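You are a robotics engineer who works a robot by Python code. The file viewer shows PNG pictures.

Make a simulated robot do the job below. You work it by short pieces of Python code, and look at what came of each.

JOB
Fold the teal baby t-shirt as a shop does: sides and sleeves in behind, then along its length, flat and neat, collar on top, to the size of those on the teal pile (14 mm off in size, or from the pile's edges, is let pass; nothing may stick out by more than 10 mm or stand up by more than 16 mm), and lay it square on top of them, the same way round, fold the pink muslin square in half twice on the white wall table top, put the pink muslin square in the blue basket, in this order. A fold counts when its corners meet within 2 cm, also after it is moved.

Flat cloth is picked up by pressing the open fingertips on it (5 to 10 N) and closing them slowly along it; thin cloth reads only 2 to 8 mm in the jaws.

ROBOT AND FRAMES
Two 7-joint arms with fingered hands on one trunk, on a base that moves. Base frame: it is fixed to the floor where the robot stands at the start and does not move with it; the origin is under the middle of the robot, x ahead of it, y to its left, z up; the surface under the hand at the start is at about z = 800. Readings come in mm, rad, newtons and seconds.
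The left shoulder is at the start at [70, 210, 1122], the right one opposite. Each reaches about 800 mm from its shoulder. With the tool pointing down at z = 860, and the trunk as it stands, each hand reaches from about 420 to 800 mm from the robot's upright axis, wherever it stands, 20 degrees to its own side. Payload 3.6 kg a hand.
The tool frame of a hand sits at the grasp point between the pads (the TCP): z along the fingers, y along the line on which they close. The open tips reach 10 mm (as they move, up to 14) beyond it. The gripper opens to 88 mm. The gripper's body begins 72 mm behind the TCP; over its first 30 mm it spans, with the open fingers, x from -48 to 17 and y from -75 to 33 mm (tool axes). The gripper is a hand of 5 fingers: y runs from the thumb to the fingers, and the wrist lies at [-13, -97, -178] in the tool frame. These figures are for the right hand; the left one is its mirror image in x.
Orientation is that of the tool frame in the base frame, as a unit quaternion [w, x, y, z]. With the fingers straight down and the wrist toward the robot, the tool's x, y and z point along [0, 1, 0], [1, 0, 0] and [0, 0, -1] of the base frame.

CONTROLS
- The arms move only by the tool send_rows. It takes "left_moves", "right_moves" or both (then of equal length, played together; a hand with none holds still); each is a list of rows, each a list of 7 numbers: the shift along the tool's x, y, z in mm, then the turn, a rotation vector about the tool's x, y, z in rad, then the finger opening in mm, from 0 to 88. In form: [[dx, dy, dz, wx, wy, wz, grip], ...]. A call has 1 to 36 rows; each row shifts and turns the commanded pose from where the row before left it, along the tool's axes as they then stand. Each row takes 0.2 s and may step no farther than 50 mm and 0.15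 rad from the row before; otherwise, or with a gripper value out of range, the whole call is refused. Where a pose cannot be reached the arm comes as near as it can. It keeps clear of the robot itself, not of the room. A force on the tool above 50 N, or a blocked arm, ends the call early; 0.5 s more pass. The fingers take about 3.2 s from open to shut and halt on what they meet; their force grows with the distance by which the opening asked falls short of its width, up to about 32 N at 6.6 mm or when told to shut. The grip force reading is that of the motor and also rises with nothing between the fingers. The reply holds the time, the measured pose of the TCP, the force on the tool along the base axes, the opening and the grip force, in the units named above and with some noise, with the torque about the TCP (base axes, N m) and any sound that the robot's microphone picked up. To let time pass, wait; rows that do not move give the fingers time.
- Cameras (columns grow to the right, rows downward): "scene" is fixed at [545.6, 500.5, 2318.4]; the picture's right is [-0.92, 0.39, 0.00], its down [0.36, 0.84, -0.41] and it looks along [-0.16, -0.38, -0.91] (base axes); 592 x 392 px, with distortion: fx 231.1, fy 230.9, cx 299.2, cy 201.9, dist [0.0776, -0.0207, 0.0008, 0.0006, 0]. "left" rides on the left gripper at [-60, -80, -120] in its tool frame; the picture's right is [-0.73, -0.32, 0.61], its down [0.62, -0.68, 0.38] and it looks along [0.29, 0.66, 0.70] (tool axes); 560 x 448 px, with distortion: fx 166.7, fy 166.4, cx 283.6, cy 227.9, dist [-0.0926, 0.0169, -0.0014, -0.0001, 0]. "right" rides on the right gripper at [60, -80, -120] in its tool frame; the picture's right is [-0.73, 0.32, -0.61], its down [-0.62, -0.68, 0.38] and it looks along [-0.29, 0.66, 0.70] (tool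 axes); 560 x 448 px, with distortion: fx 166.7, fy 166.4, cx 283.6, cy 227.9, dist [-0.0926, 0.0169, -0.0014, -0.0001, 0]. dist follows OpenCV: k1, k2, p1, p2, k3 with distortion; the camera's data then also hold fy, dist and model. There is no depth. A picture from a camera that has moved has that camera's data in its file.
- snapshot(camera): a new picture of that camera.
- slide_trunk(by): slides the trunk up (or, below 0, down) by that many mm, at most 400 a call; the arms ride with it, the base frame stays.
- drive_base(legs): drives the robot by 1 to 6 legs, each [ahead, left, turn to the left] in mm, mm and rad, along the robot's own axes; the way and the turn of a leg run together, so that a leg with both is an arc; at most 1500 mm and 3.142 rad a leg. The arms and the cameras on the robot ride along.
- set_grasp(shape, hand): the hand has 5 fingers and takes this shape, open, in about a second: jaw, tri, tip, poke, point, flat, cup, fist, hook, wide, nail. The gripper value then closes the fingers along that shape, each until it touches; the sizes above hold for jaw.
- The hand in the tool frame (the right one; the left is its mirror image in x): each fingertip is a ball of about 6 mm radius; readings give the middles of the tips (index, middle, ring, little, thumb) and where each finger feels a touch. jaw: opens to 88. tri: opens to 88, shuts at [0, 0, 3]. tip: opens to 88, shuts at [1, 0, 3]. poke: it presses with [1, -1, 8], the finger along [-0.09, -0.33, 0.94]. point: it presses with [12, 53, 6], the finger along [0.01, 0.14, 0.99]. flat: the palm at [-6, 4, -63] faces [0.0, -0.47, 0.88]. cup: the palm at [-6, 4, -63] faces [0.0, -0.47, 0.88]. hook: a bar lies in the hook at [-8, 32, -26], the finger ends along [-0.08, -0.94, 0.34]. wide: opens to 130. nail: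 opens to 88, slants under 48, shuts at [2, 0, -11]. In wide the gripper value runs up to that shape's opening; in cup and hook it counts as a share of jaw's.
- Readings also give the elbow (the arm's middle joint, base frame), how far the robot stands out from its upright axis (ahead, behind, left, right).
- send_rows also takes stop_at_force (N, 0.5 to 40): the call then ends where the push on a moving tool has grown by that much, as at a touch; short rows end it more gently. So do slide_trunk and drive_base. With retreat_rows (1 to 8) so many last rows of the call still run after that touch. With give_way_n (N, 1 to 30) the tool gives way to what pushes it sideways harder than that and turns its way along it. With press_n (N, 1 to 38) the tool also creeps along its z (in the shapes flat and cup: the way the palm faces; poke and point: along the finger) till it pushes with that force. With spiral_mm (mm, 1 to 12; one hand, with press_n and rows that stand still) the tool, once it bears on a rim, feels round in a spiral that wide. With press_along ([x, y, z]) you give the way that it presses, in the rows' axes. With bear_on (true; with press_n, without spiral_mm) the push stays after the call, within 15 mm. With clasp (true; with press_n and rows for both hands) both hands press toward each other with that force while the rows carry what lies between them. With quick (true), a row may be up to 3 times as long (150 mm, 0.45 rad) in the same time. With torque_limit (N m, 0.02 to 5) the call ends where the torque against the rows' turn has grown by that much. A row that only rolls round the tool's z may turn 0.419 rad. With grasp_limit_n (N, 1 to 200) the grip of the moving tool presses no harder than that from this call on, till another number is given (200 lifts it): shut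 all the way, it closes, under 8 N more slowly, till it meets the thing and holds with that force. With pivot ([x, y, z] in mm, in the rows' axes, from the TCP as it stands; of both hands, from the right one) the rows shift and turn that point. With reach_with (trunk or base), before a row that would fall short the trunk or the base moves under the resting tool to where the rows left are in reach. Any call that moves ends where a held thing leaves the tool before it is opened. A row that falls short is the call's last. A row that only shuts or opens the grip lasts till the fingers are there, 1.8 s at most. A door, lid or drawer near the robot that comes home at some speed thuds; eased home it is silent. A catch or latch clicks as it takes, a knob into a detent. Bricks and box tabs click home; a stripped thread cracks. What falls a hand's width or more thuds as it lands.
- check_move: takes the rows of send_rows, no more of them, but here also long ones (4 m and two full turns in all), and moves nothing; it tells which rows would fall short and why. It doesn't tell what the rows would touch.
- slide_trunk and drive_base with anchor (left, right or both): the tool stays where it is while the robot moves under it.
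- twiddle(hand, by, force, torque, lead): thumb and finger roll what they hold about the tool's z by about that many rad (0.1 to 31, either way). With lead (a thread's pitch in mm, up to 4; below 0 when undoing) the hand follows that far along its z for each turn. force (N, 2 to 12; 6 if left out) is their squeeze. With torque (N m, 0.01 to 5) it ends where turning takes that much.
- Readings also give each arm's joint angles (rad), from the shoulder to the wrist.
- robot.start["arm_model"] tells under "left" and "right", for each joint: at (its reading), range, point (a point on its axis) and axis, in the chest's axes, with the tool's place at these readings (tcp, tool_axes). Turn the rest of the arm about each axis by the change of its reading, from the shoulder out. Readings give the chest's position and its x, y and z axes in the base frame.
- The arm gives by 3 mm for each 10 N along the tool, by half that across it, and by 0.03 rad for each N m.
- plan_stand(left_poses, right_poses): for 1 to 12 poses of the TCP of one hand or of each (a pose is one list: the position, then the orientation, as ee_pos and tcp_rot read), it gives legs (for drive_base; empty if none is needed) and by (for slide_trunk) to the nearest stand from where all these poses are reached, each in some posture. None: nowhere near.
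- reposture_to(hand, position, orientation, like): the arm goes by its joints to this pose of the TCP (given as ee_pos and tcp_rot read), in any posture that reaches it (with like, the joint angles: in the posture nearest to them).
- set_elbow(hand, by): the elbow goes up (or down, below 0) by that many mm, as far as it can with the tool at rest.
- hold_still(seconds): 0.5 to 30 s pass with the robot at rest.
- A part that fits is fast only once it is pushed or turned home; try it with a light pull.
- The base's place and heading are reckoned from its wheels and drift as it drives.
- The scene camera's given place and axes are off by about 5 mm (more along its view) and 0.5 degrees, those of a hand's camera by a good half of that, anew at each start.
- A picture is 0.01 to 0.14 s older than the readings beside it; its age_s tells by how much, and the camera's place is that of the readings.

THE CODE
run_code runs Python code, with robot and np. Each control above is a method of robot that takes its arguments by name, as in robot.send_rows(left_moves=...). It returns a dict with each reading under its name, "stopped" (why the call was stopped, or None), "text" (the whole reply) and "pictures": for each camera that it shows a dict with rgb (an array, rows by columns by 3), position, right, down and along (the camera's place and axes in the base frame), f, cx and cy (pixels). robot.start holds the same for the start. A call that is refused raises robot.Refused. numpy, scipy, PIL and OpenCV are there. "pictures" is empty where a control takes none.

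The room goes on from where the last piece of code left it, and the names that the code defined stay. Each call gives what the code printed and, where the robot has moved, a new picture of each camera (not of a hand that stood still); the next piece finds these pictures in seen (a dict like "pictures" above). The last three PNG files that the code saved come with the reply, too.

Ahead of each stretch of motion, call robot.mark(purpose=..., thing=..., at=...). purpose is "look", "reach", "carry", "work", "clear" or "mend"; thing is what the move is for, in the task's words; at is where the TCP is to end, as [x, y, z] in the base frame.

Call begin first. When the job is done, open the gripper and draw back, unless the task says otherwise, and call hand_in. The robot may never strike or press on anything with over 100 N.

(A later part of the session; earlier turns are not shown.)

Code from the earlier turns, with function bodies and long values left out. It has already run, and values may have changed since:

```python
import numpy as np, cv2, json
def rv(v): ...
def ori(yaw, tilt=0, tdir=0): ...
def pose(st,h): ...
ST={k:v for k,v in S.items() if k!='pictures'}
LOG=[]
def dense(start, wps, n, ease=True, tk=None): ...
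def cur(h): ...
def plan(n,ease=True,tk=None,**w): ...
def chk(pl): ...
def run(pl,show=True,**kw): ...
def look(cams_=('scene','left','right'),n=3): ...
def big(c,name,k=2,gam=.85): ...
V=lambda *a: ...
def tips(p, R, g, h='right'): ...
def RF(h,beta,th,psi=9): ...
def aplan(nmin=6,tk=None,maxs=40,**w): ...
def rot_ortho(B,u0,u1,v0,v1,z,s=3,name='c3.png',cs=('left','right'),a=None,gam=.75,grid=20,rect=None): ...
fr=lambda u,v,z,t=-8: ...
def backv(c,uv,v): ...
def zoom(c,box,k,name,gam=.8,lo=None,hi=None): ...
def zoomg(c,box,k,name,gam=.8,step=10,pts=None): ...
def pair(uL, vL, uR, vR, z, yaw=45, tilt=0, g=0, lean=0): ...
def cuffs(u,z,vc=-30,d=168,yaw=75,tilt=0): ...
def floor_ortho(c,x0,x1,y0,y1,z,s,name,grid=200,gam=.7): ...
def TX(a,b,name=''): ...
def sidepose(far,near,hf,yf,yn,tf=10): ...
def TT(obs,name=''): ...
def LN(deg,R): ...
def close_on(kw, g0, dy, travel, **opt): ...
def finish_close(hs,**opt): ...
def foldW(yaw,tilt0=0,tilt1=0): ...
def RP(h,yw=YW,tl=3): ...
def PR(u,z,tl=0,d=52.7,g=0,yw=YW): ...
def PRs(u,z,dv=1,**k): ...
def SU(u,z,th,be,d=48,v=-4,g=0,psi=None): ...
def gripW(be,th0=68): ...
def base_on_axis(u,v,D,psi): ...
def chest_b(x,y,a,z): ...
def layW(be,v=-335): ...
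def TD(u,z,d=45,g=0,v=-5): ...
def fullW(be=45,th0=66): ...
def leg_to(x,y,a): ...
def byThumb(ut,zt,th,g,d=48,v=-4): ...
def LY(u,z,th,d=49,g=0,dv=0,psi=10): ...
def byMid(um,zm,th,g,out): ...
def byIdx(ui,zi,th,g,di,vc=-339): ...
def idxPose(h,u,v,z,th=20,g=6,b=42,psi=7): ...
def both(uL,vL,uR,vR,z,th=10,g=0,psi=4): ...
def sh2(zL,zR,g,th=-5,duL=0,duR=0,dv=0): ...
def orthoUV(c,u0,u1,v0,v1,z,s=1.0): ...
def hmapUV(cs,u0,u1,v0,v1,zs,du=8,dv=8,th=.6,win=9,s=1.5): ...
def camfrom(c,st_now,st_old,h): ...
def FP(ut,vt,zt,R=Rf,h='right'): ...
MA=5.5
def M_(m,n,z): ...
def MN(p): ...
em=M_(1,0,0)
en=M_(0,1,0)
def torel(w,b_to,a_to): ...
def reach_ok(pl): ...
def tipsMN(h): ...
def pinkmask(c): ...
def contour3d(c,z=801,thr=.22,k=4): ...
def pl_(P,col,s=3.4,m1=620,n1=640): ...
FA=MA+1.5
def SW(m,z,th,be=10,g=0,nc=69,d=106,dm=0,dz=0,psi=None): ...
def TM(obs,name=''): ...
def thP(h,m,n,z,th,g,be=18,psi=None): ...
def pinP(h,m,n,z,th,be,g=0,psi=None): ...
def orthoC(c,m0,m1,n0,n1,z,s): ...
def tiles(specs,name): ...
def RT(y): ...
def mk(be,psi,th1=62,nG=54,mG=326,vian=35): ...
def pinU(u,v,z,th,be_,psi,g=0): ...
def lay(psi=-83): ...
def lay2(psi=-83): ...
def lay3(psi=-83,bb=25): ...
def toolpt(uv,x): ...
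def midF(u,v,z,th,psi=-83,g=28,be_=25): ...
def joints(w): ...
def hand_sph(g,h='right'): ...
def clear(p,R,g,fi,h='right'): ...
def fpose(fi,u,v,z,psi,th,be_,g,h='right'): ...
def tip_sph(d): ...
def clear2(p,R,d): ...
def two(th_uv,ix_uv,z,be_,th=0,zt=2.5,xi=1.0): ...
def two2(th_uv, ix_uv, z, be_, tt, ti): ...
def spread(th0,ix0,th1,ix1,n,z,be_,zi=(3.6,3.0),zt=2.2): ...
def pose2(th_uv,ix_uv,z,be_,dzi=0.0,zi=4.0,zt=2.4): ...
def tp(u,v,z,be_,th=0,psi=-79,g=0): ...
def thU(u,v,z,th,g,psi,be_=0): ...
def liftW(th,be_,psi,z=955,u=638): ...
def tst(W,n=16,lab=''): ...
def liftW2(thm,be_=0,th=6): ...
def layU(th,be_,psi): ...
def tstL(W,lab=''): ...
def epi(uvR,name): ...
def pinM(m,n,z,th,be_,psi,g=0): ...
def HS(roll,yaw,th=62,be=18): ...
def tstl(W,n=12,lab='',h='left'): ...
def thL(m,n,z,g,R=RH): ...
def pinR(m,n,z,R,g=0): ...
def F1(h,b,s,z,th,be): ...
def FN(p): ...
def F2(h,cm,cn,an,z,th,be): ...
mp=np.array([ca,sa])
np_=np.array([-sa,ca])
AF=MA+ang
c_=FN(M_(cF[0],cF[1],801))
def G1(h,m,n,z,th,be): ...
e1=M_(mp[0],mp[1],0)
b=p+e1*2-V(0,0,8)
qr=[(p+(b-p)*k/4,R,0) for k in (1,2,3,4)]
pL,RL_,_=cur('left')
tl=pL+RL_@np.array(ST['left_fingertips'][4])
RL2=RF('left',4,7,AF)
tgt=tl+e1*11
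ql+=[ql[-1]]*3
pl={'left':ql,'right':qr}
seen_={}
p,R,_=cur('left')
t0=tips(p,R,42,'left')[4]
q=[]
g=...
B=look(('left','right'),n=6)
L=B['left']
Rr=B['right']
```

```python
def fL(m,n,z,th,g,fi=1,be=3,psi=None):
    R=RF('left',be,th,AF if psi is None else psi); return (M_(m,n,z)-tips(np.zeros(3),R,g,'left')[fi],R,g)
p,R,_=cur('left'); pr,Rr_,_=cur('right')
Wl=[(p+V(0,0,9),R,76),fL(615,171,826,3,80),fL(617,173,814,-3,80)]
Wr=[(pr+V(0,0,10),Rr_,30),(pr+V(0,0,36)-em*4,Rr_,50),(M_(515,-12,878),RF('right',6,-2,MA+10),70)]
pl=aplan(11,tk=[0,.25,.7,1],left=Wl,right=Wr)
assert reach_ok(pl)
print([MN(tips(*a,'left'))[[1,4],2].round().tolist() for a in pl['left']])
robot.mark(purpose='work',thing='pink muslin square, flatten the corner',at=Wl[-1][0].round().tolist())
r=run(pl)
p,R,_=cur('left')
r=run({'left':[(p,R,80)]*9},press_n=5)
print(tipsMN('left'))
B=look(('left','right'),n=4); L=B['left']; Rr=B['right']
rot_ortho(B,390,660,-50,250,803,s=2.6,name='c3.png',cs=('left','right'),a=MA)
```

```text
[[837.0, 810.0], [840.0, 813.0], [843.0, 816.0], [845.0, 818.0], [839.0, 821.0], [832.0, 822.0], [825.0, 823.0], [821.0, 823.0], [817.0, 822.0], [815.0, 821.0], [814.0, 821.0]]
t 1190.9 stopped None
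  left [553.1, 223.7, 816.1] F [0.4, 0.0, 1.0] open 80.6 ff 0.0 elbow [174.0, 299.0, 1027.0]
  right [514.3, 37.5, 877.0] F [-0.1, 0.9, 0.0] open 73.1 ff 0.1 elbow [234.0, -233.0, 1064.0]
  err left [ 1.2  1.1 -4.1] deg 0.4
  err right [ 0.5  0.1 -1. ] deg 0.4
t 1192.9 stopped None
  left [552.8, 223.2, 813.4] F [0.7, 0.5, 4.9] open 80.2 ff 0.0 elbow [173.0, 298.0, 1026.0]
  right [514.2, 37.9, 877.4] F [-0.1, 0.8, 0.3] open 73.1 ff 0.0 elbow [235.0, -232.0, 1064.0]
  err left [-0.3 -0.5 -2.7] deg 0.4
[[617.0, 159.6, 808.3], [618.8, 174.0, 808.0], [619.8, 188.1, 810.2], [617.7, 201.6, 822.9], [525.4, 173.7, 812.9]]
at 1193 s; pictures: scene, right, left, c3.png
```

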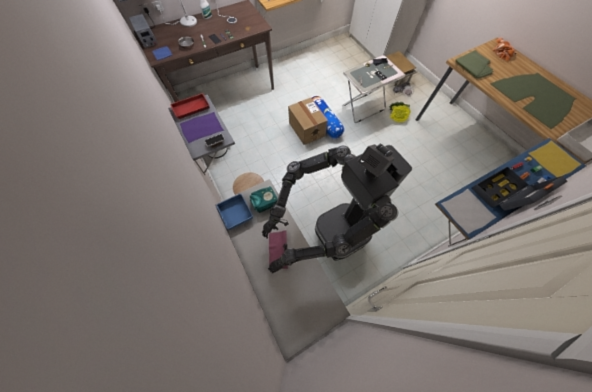

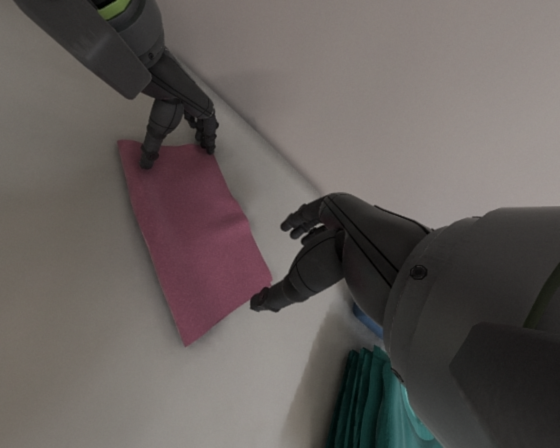

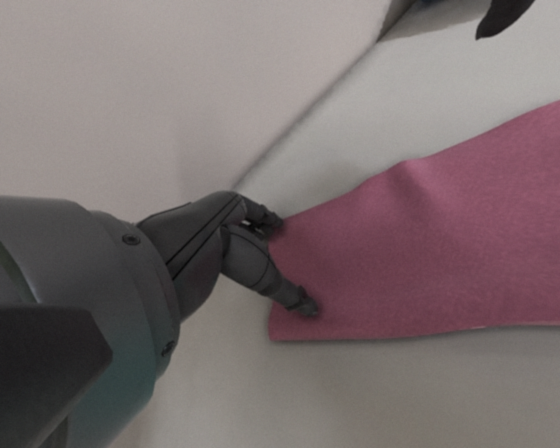

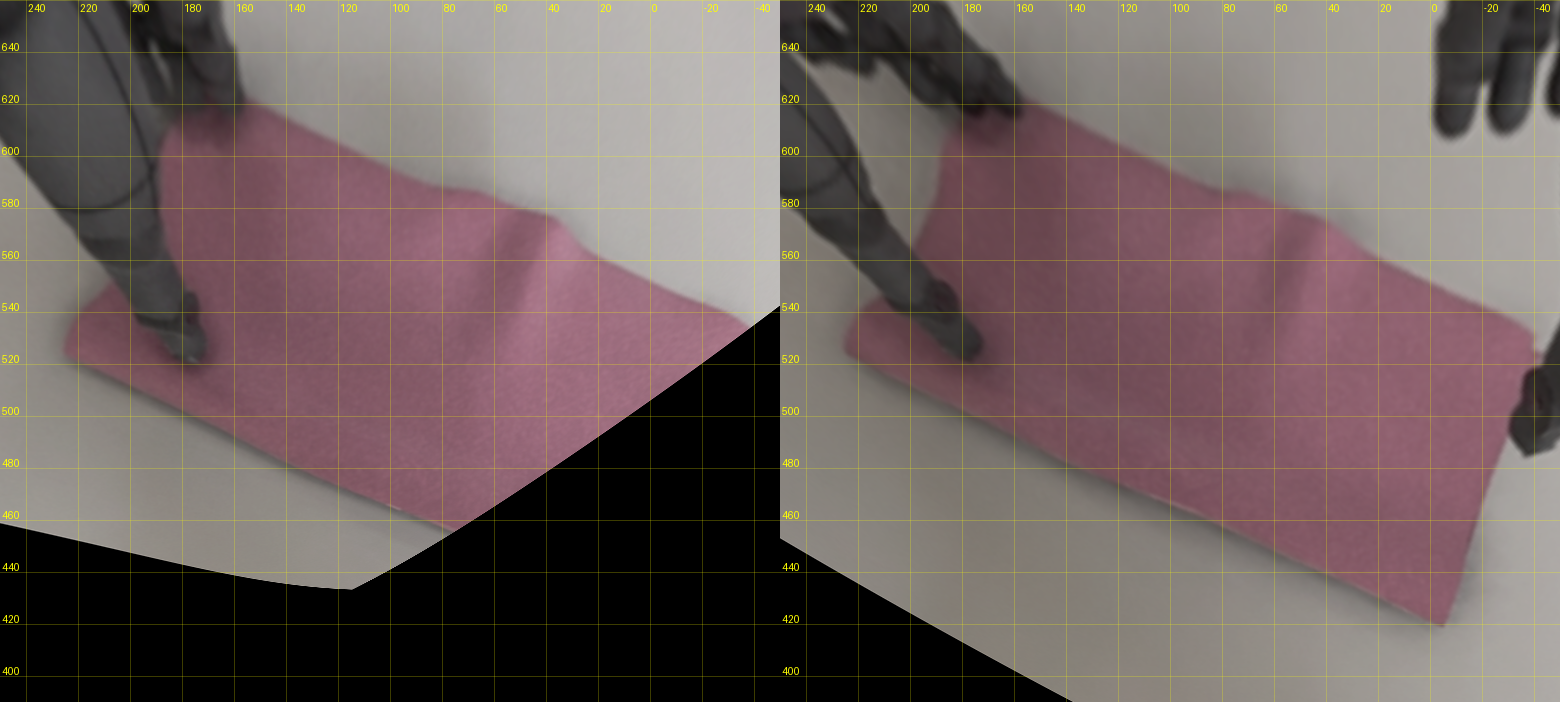

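```python
y0=57
st_=(M_(526,90,819),RT(MA+y0),88)
obs=SW(280,868,38,24,30,d=120)['left']
p,R,_=cur('left'); pr,Rr_,_=cur('right')
pl=aplan(16,tk=[0,.2,.6,1],right=[(pr+en*3,Rr_,76),(M_(525,48,868),ori(MA+y0*.7,0),86),st_],left=[(p+V(0,0,30),R,70),(M_(430,205,900),RF('left',18,15,FA),40),obs])
print(len(pl['left']),[int(np.linalg.norm(a[0]+a[1]@V(-60,-80,-120)-b[0]-b[1]@V(60,-80,-120))) for a,b in zip(pl['left'],pl['right'])])
print([int(np.linalg.norm(a[0]-b[0])) for a,b in zip(pl['left'],pl['right'])])
assert reach_ok(pl)
robot.mark(purpose='reach',thing='pink muslin square',at=M_(526,90,812).round().tolist())
r=run(pl)
B=look(('right',),n=4); Rr=B['right']; big(Rr,'c1.png')
z=pose(ST,'right')[0][2]
pl=plan(22,tk=[0,.5,.8,1],right=[(M_(500,80,z),RT(MA+y0-38),88),(M_(466,71,z),RT(MA+y0-59),88),(M_(437,66,z),RT(MA+y0-66),88)])
pl['right']=[cur('right')]*6+pl['right']
assert reach_ok(pl); chk(pl)
robot.mark(purpose='work',thing='pink muslin square, turn it for the second fold',at=M_(437,66,812).round().tolist())
r=run(pl,press_n=6)
print(tipsMN('right'))
B=look(n=6); L=B['left']; Rr=B['right']
rot_ortho(B,280,600,-60,200,802,s=2,name='c3.png',cs=('left','right','scene'),a=MA)
big(L,'c2.png')
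```

```text
22 [132, 131, 129, 127, 125, 122, 119, 118, 117, 123, 143, 169, 194, 219, 242, 263, 281, 295, 306, 314, 320, 324]
[199, 198, 197, 196, 194, 191, 188, 183, 174, 169, 173, 183, 194, 206, 219, 232, 243, 252, 259, 265, 269, 272]
t 1198.6 stopped None
  left [257.2, 215.6, 867.7] F [2.1, -1.0, 0.8] open 30.3 ff 0.1 elbow [-197.0, 388.0, 911.0]
  right [514.3, 140.7, 818.7] F [-1.1, 0.7, 0.6] open 85.7 ff 0.1 elbow [237.0, -109.0, 1056.0]
  err right [-0.7  0.7 -0.3] deg 0.5
  err left [-0.3  0.9 -0.3] deg 0.2
right_moves max step 9.2 rot 0.105
every row is in reach
right fingertips at the last pose, as now bent (base frame): [[479.0, 110.0, 817.0], [478.0, 95.0, 815.0], [478.0, 81.0, 819.0], [474.0, 68.0, 835.0], [380.0, 109.0, 816.0]]
t 1204.8 stopped None
  left [257.2, 215.4, 868.2] F [2.2, -1.3, 0.7] open 30.3 ff 0.1 elbow [-196.0, 388.0, 910.9]
  right [429.2, 107.3, 809.4] F [1.2, 0.7, 7.1] open 76.5 ff 0.0 elbow [210.0, -170.0, 999.0]
  err right [ 0.5 -0.3 -9.3] deg 0.6
[[487.1, 64.4, 808.2], [486.3, 49.8, 806.7], [483.5, 35.3, 811.1], [477.3, 23.5, 826.0], [392.4, 72.5, 808.0]]
at 1207 s; pictures: scene, right, left, c1.png, c3.png, c2.png
```

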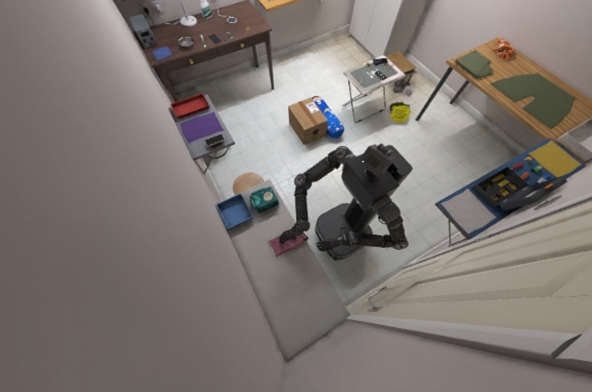

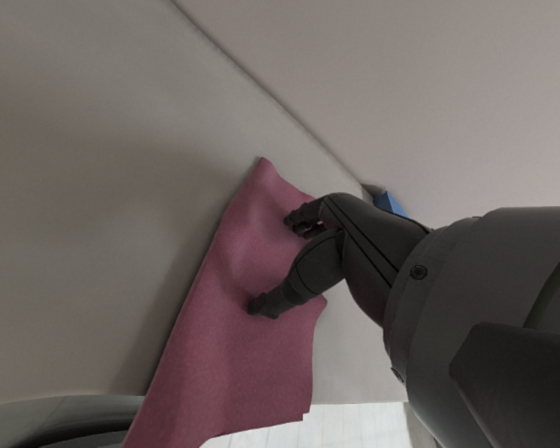

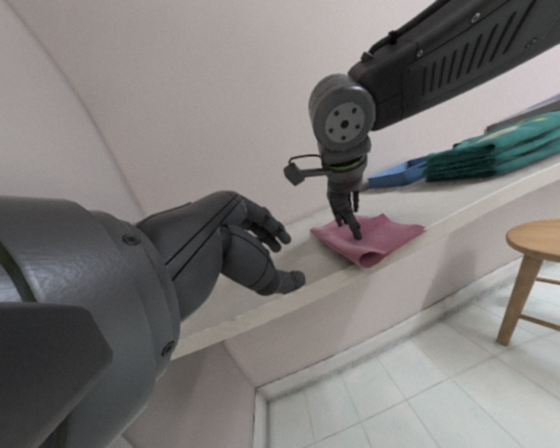

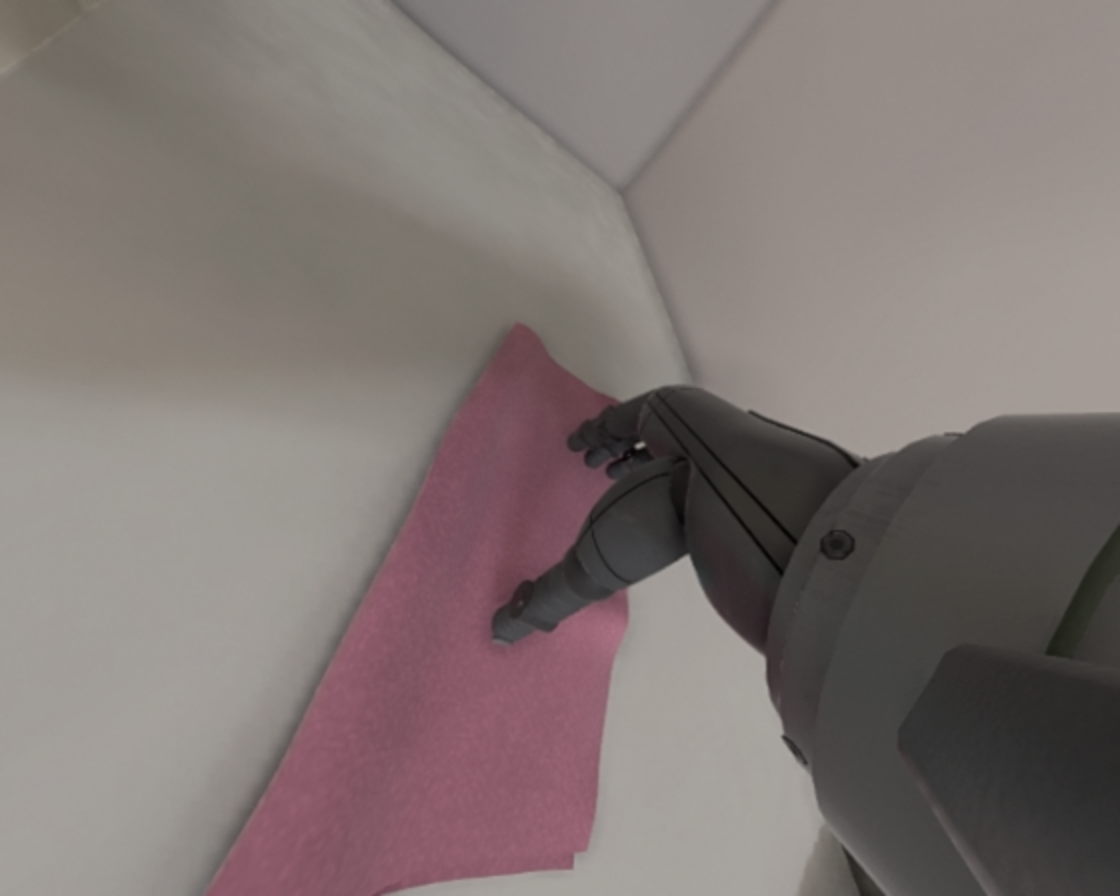

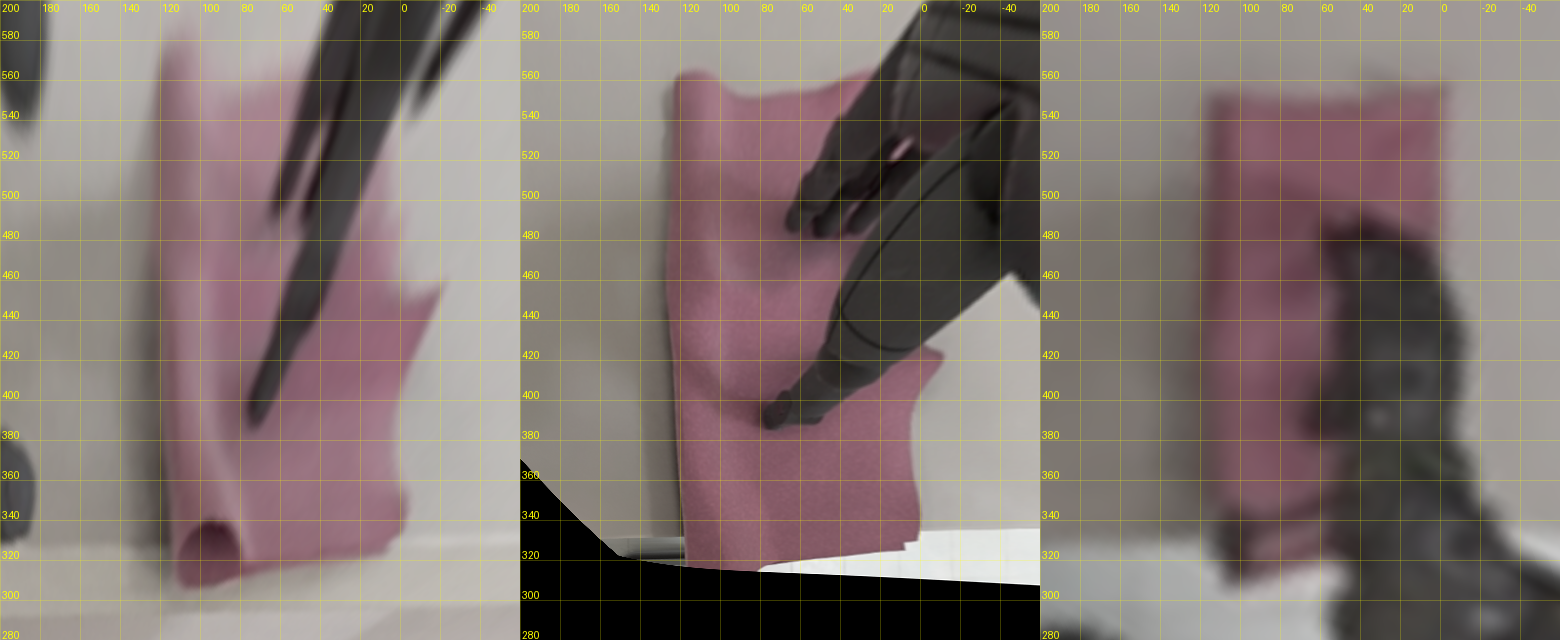

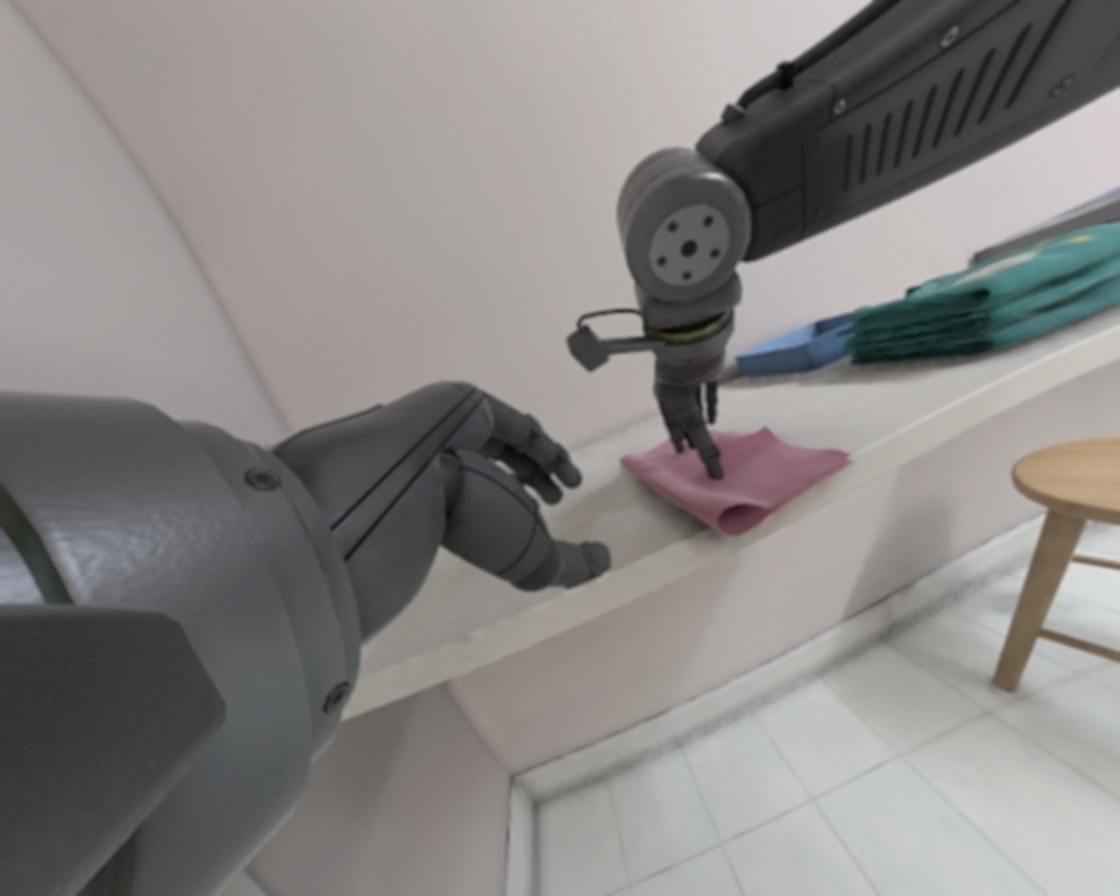

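```python
p,R,_=cur('right')
pl=plan(6,right=[(p-em*11.5,rv([0,0,np.radians(-2)])@R,88)])
assert reach_ok(pl)
r=run(pl,press_n=6)
p,R,_=cur('right')
pre=SW(278,868,38,24,36,nc=58,d=48)
W={'right':[(p+V(0,0,28),R,88),(M_(355,25,882),RF('right',14,18,FA-6),50),pre['right']],'left':[(cur('left')[0],cur('left')[1],36),(0.5*(cur('left')[0]+pre['left'][0])+en*15,cur('left')[1],36),pre['left']]}
pl=aplan(14,tk=[0,.2,.62,1],**W); print(len(pl['left']))
print([int(np.linalg.norm(a[0]+a[1]@V(-60,-80,-120)-b[0]-b[1]@V(60,-80,-120))) for a,b in zip(pl['left'],pl['right'])])
assert reach_ok(pl)
robot.mark(purpose='reach',thing='pink muslin square, near corners of the strip',at=M_(333,22,797).round().tolist())
r=run(pl)
B=look(n=8); L=B['left']; Rr=B['right']
rot_ortho(B,280,600,-60,200,802,s=2,name='c3.png',cs=('left','right','scene'),a=MA)
zoomg(L,(275,200,405,320),8,'c1.png',step=5); zoomg(Rr,(165,200,295,320),8,'c2.png',step=5)
```

```text
t 1210.8 stopped None
  left [257.3, 215.4, 868.2] F [2.2, -1.3, 0.8] open 30.3 ff 0.1 elbow [-196.0, 388.0, 910.9]
  right [417.7, 106.1, 809.4] F [0.6, 0.4, 4.3] open 76.2 ff 0.1 elbow [220.0, -175.0, 1014.0]
  err right [-0.1 -0.1  0. ] deg 0.2
14
[228, 228, 228, 229, 222, 201, 175, 151, 128, 110, 97, 89, 86, 84]
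t 1215.1 stopped None
  left [265.1, 132.0, 867.9] F [2.0, -1.0, 0.4] open 34.7 ff 0.0 elbow [-181.0, 313.0, 882.0]
  right [277.1, 36.3, 865.1] F [-0.4, 0.6, 1.2] open 35.0 ff 0.1 elbow [159.0, -340.0, 1029.0]
  err right [ 0.1 -0.4 -2.9] deg 0.3
  err left [-0.2 -0.  -0.1] deg 0.4
at 1215 s; pictures: scene, right, left, c3.png, c1.png, c2.png
```

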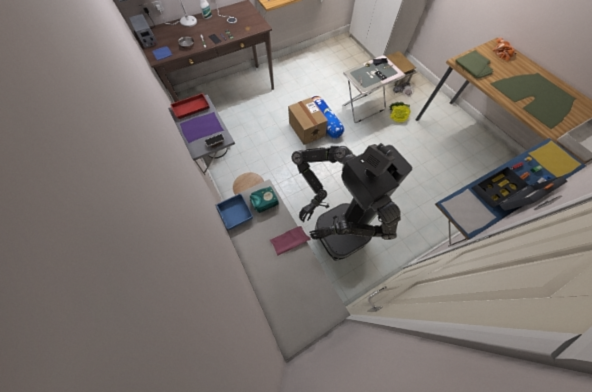

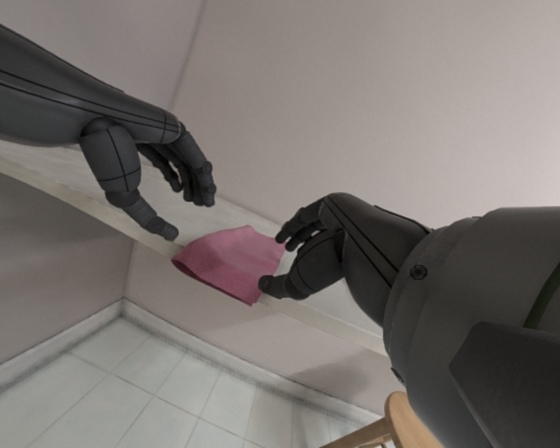

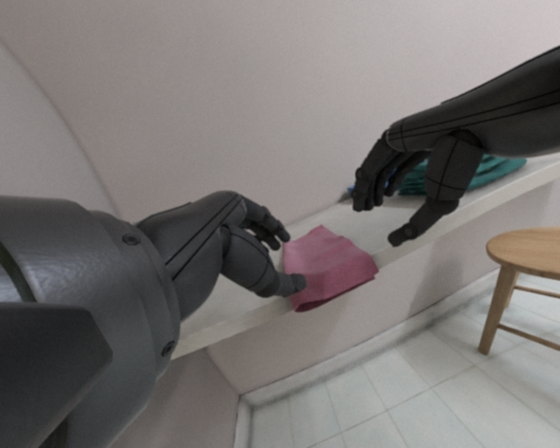

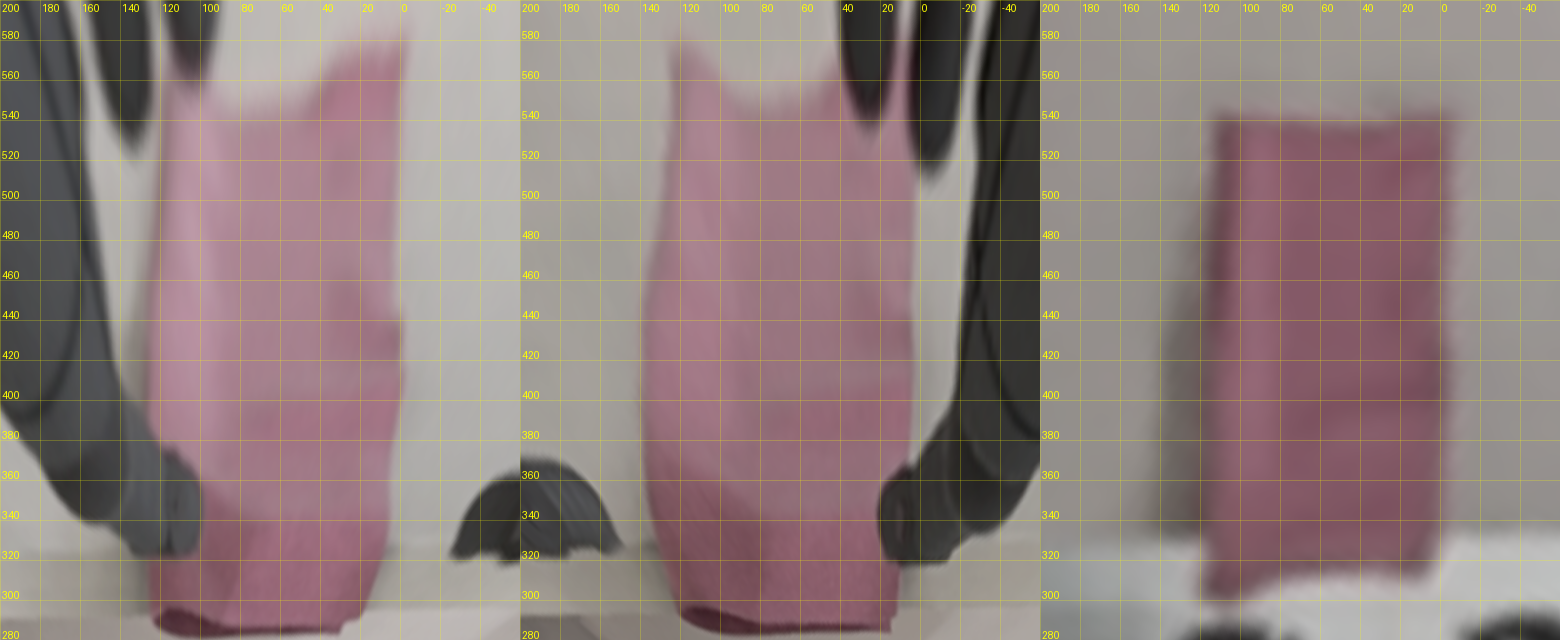

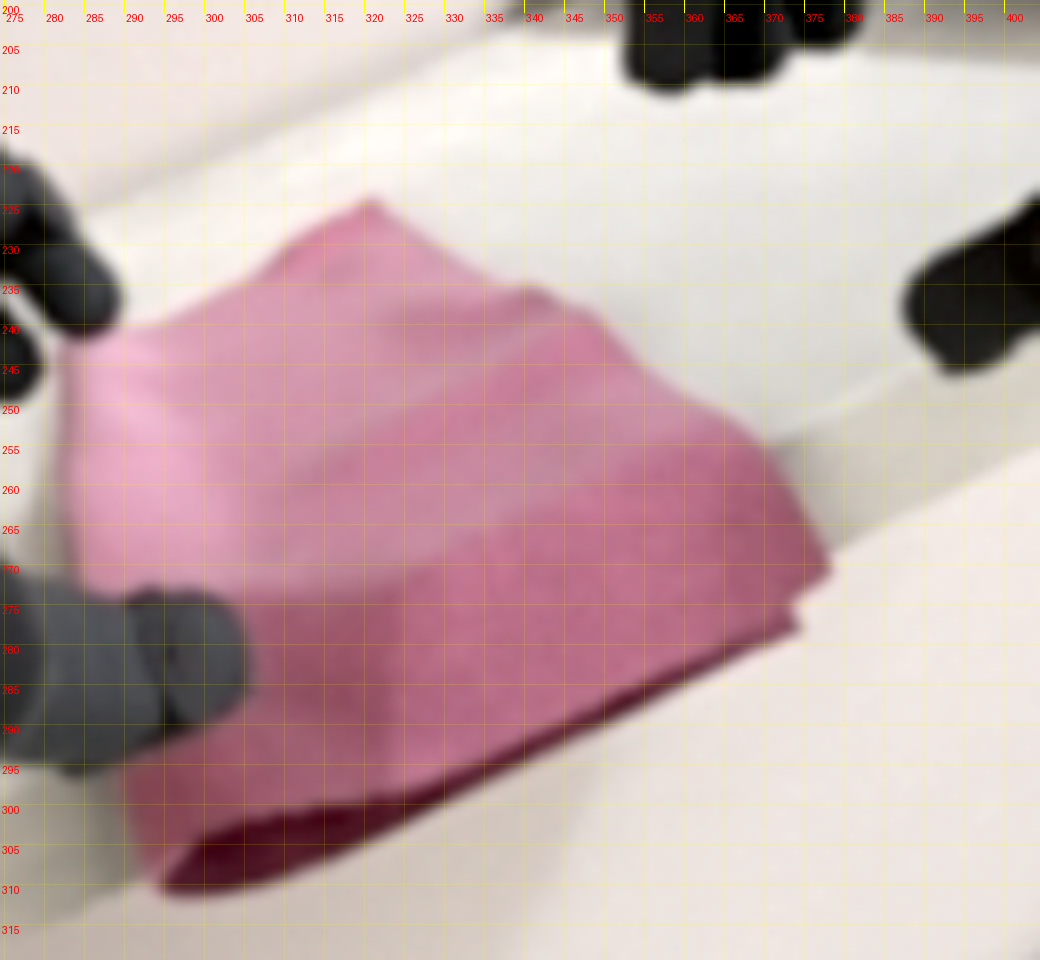

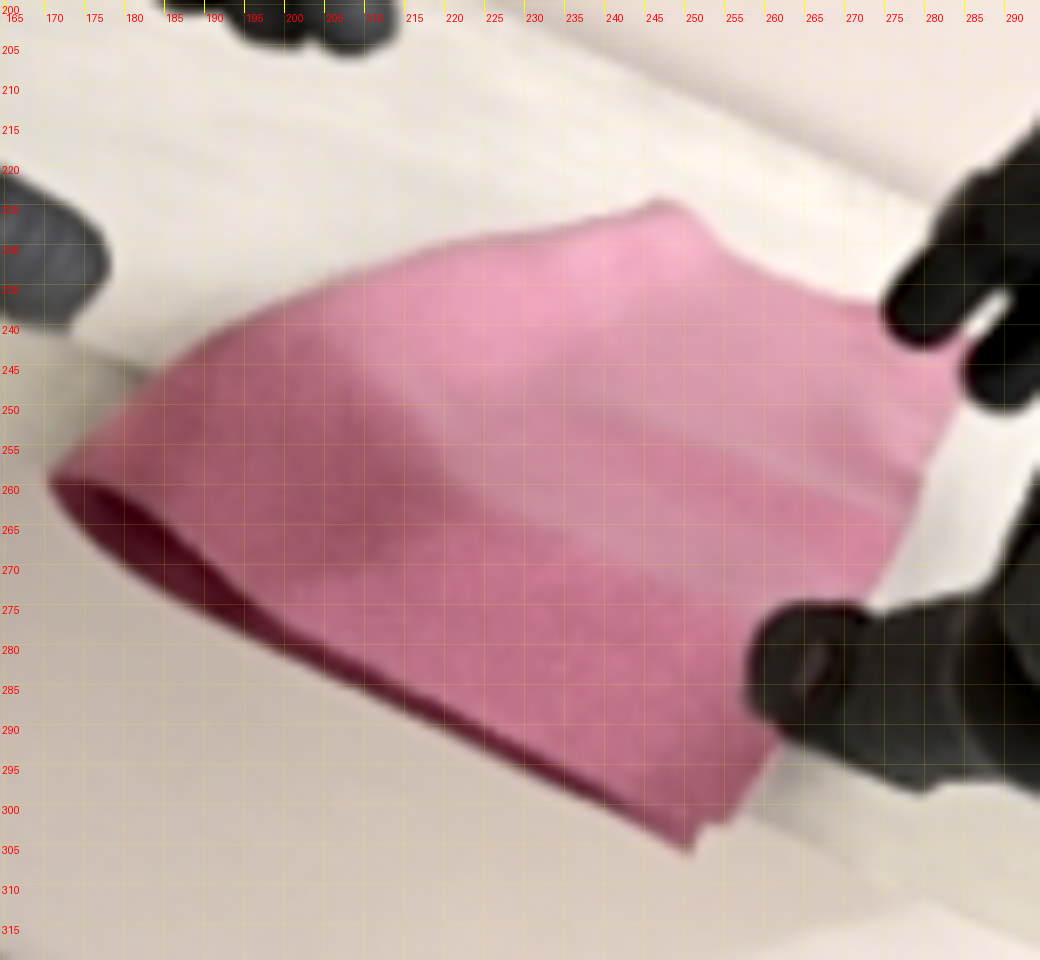

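```python
TM([(L,(374,277.5)),(Rr,(250,305.5))],'lower corner D'); TM([(L,(378,270.5)),(Rr,(255.5,302))],'upper corner A')
TM([(L,(294,309.5)),(Rr,(170.5,259.5))],'tube end'); TM([(L,(307,310)),(Rr,(181,270.5))],'tube bottom?'); TM([(L,(326,301)),(Rr,(198,279))],'mid?')
```

```text
lower corner D [315.   16.3 777.8] [[0.1, 0.1], [0.1, -0.2]]
upper corner A [308.2  12.  790.4] [[-0.1, -0.2], [-0.1, 0.3]]
tube end [298.9 124.8 796.4] [[-0.0, -0.1], [-0.0, 0.1]]
tube bottom? [305.6 111.9 783.9] [[-0.2, -0.4], [-0.3, 0.4]]
mid? [303.5  86.5 786.3] [[-0.2, -0.4], [-0.2, 0.4]]
at 1215 s; pictures: none, as the robot has not moved
```

```python
mt={'left':319,'right':326.5}; nt={'left':107.5,'right':29.5}; BE=28; zt={'left':772,'right':766.5}; gt={'left':54,'right':54}
W={h:[thP(h,mt[h]-58,nt[h],800,54,50,BE),thP(h,mt[h]-36,nt[h],zt[h]+2,62,gt[h],BE),thP(h,mt[h]-14,nt[h],zt[h]-.5,62,gt[h],BE),thP(h,mt[h],nt[h],zt[h],62,gt[h],BE)] for h in mt}
pl=aplan(15,**W); n1=len(pl['left']); print(n1)
m2={'left':314.5,'right':323}
for f,zf,g in [(0,.14,49),(0,.28,44),(0,.42,39),(0,.55,34),(0.1,.67,29),(.3,.78,24),(.6,.88,20),(.85,.96,16),(1,1,12)]:
    for h in pl: pl[h].append(thP(h,mt[h]+(m2[h]-mt[h])*f,nt[h],zt[h]+(799-zt[h])*zf,62,g,BE))
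for h in pl: pl[h]+=[(pl[h][-1][0],pl[h][-1][1],0)]*8
print([int(np.linalg.norm(a[0]+a[1]@V(-60,-80,-120)-b[0]-b[1]@V(60,-80,-120))) for a,b in zip(pl['left'],pl['right'])])
for h in pl: print([np.round(MN(tips(*pl[h][i],h))[:4,2].min()) for i in range(n1-4,n1+10)], np.round(MN(tips(*pl[h][n1-1],h))).tolist())
assert reach_ok(pl)
r=run({h:pl[h][:n1] for h in pl})
print(tipsMN('left'),tipsMN('right'))
B=look(('left','right'),n=4); L=B['left']; Rr=B['right']
zoomg(L,(250,170,420,330),6,'c1.png'); zoomg(Rr,(140,170,310,330),6,'c2.png')
rest={h:pl[h][n1:] for h in pl}
```

```text
15
[85, 84, 84, 83, 83, 83, 85, 86, 86, 86, 86, 86, 86, 86, 86, 86, 86, 86, 86, 86, 86, 86, 86, 86, 86, 86, 86, 86, 86, 86, 86, 86]
[np.float64(827.0), np.float64(827.0), np.float64(827.0), np.float64(827.0), np.float64(827.0), np.float64(826.0), np.float64(826.0), np.float64(825.0), np.float64(823.0), np.float64(822.0), np.float64(821.0), np.float64(820.0), np.float64(817.0), np.float64(812.0)] [[350.0, 103.0, 831.0], [355.0, 115.0, 829.0], [359.0, 129.0, 827.0], [356.0, 146.0, 830.0], [319.0, 108.0, 772.0]]
[np.float64(821.0), np.float64(822.0), np.float64(822.0), np.float64(822.0), np.float64(822.0), np.float64(822.0), np.float64(822.0), np.float64(822.0), np.float64(822.0), np.float64(821.0), np.float64(821.0), np.float64(820.0), np.float64(817.0), np.float64(812.0)] [[357.0, 35.0, 826.0], [363.0, 24.0, 823.0], [368.0, 10.0, 822.0], [365.0, -7.0, 825.0], [327.0, 30.0, 766.0]]
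t 1218.6 stopped None
  left [321.5, 139.9, 802.8] F [2.4, -1.9, 0.9] open 54.1 ff 0.1 elbow [-149.0, 241.1, 870.0]
  right [336.8, 61.6, 797.7] F [0.1, 0.0, 1.5] open 54.7 ff 0.1 elbow [114.0, -292.0, 945.0]
  err left [-0.2 -0.2  0.1] deg 0.4
  err right [-0.1 -0.1  0.5] deg 0.2
[[349.0, 102.8, 830.9], [355.0, 115.6, 829.1], [358.1, 129.8, 827.2], [356.5, 145.9, 829.6], [319.8, 106.3, 772.4]] [[358.0, 35.3, 826.7], [362.9, 21.1, 823.8], [366.6, 9.2, 822.1], [365.6, -6.8, 825.1], [328.1, 30.5, 767.0]]
at 1219 s; pictures: scene, right, left, c1.png, c2.png
```

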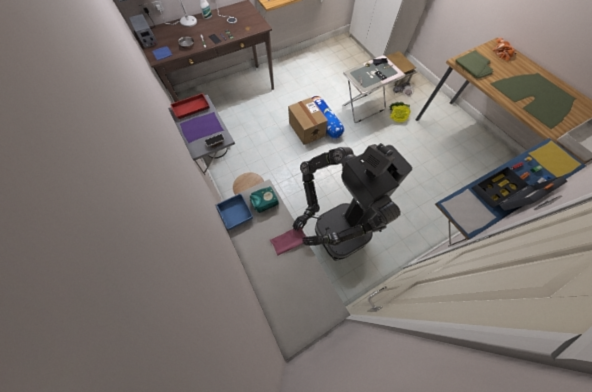

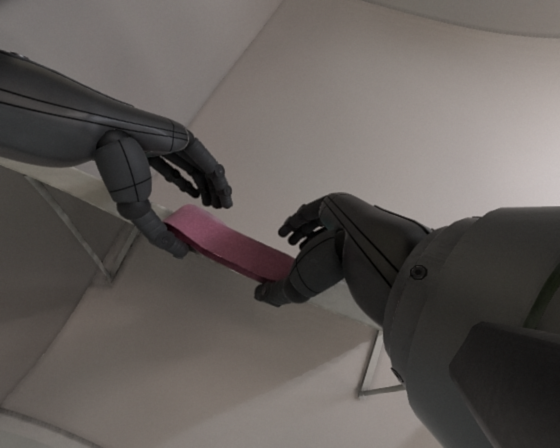

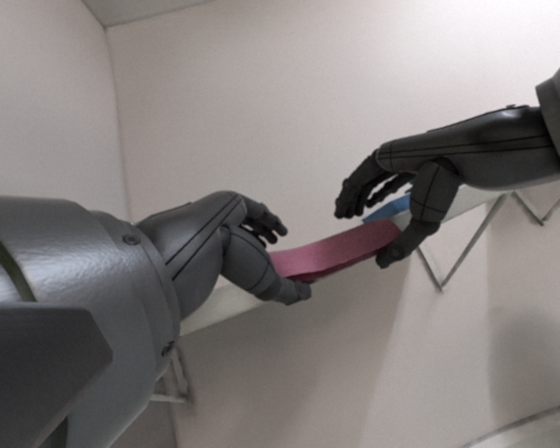

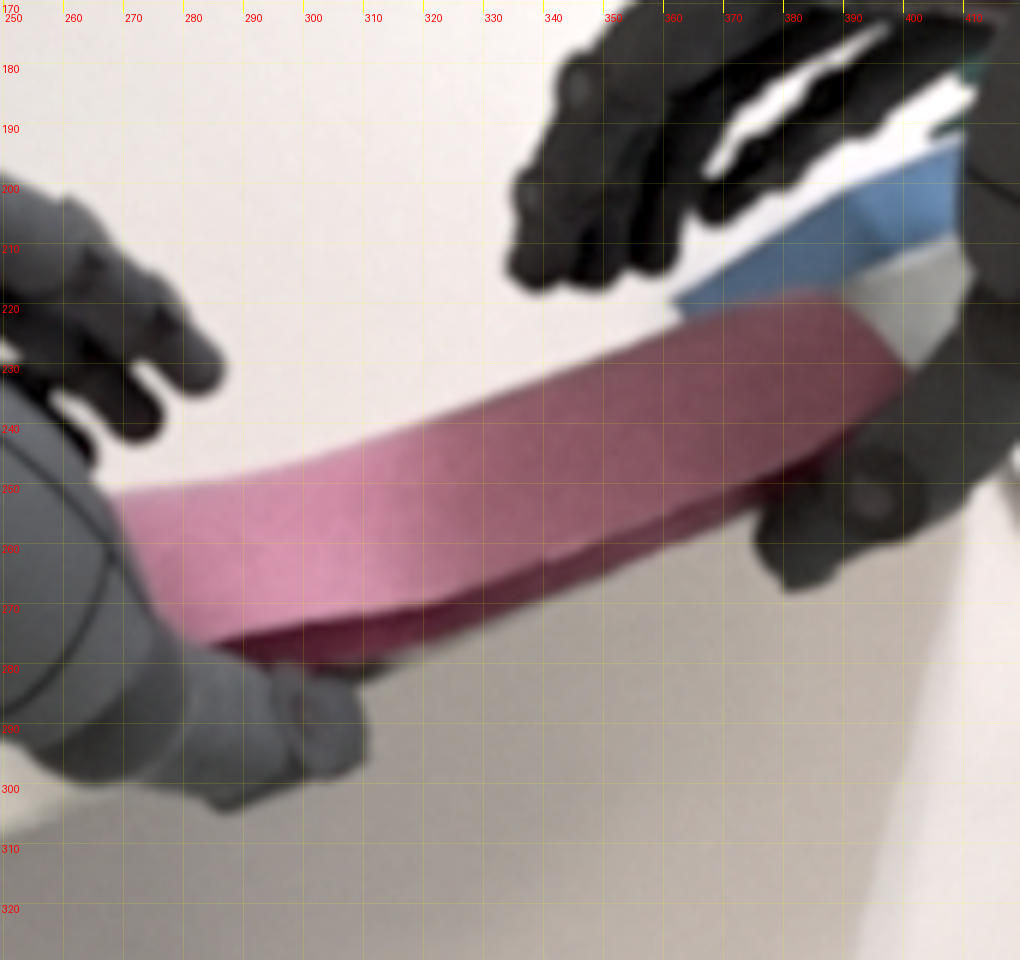

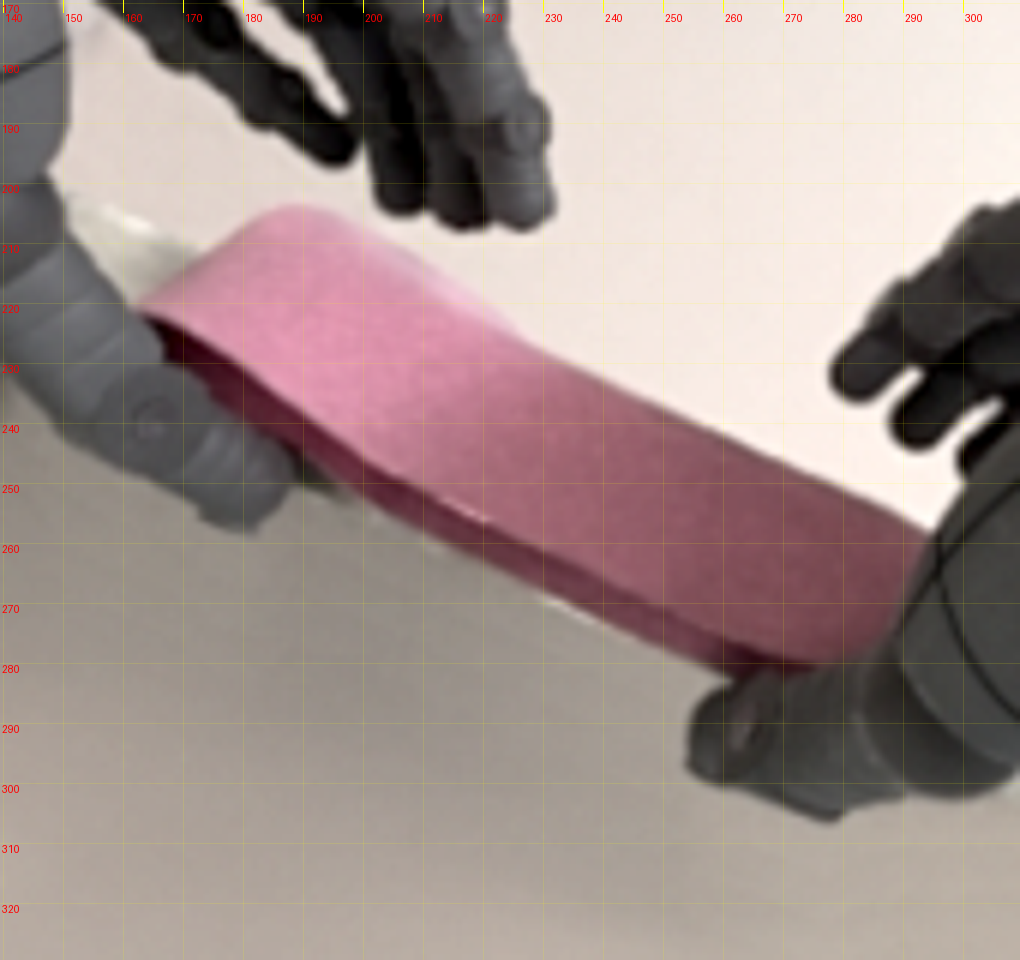

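```python
robot.mark(purpose='work',thing='pink muslin square, take the near corners',at=rest['right'][-1][0].round().tolist())
r=run(rest,grasp_limit_n=8); finish_close(['left','right'])
print(tipsMN('left'),tipsMN('right'),ST['left_fingertips'],ST['right_fingertips'])
B=look(('left','right'),n=6); L=B['left']; Rr=B['right']
zoomg(L,(250,170,420,310),6,'c1.png'); zoomg(Rr,(140,170,310,310),6,'c2.png')
```

```text
t 1223.6 stopped None
  left [307.6, 139.0, 811.2] F [3.4, -1.9, 1.1] open 7.8 ff 8.2 elbow [-163.0, 241.0, 873.0]
  right [323.6, 60.4, 811.0] F [-0.2, -0.1, 2.0] open 0.0 ff 3.6 elbow [110.0, -302.0, 947.0]
  err left [0.1 0.5 0.1] deg 0.4
  err right [ 0.   0.2 -0.1] deg 0.1
[[323.1, 103.2, 816.9], [327.9, 115.5, 815.2], [331.3, 128.8, 808.9], [327.4, 145.8, 812.1], [315.8, 108.5, 806.9]] [[329.5, 35.4, 813.2], [337.5, 22.8, 808.6], [338.9, 8.8, 806.2], [335.4, -7.7, 807.9], [325.8, 31.2, 800.4]] [[-4.9, 6.7, 3.0], [8.3, 7.5, 2.1], [22.9, 3.7, 1.5], [35.9, 4.9, -10.5], [-0.9, -5.5, -1.0]] [[5.3, 2.7, 3.4], [-10.2, 2.3, 5.3], [-23.6, 0.7, 0.5], [-36.0, 0.4, -11.0], [0.4, -10.3, 3.8]]
at 1224 s; pictures: scene, right, left, c1.png, c2.png
```

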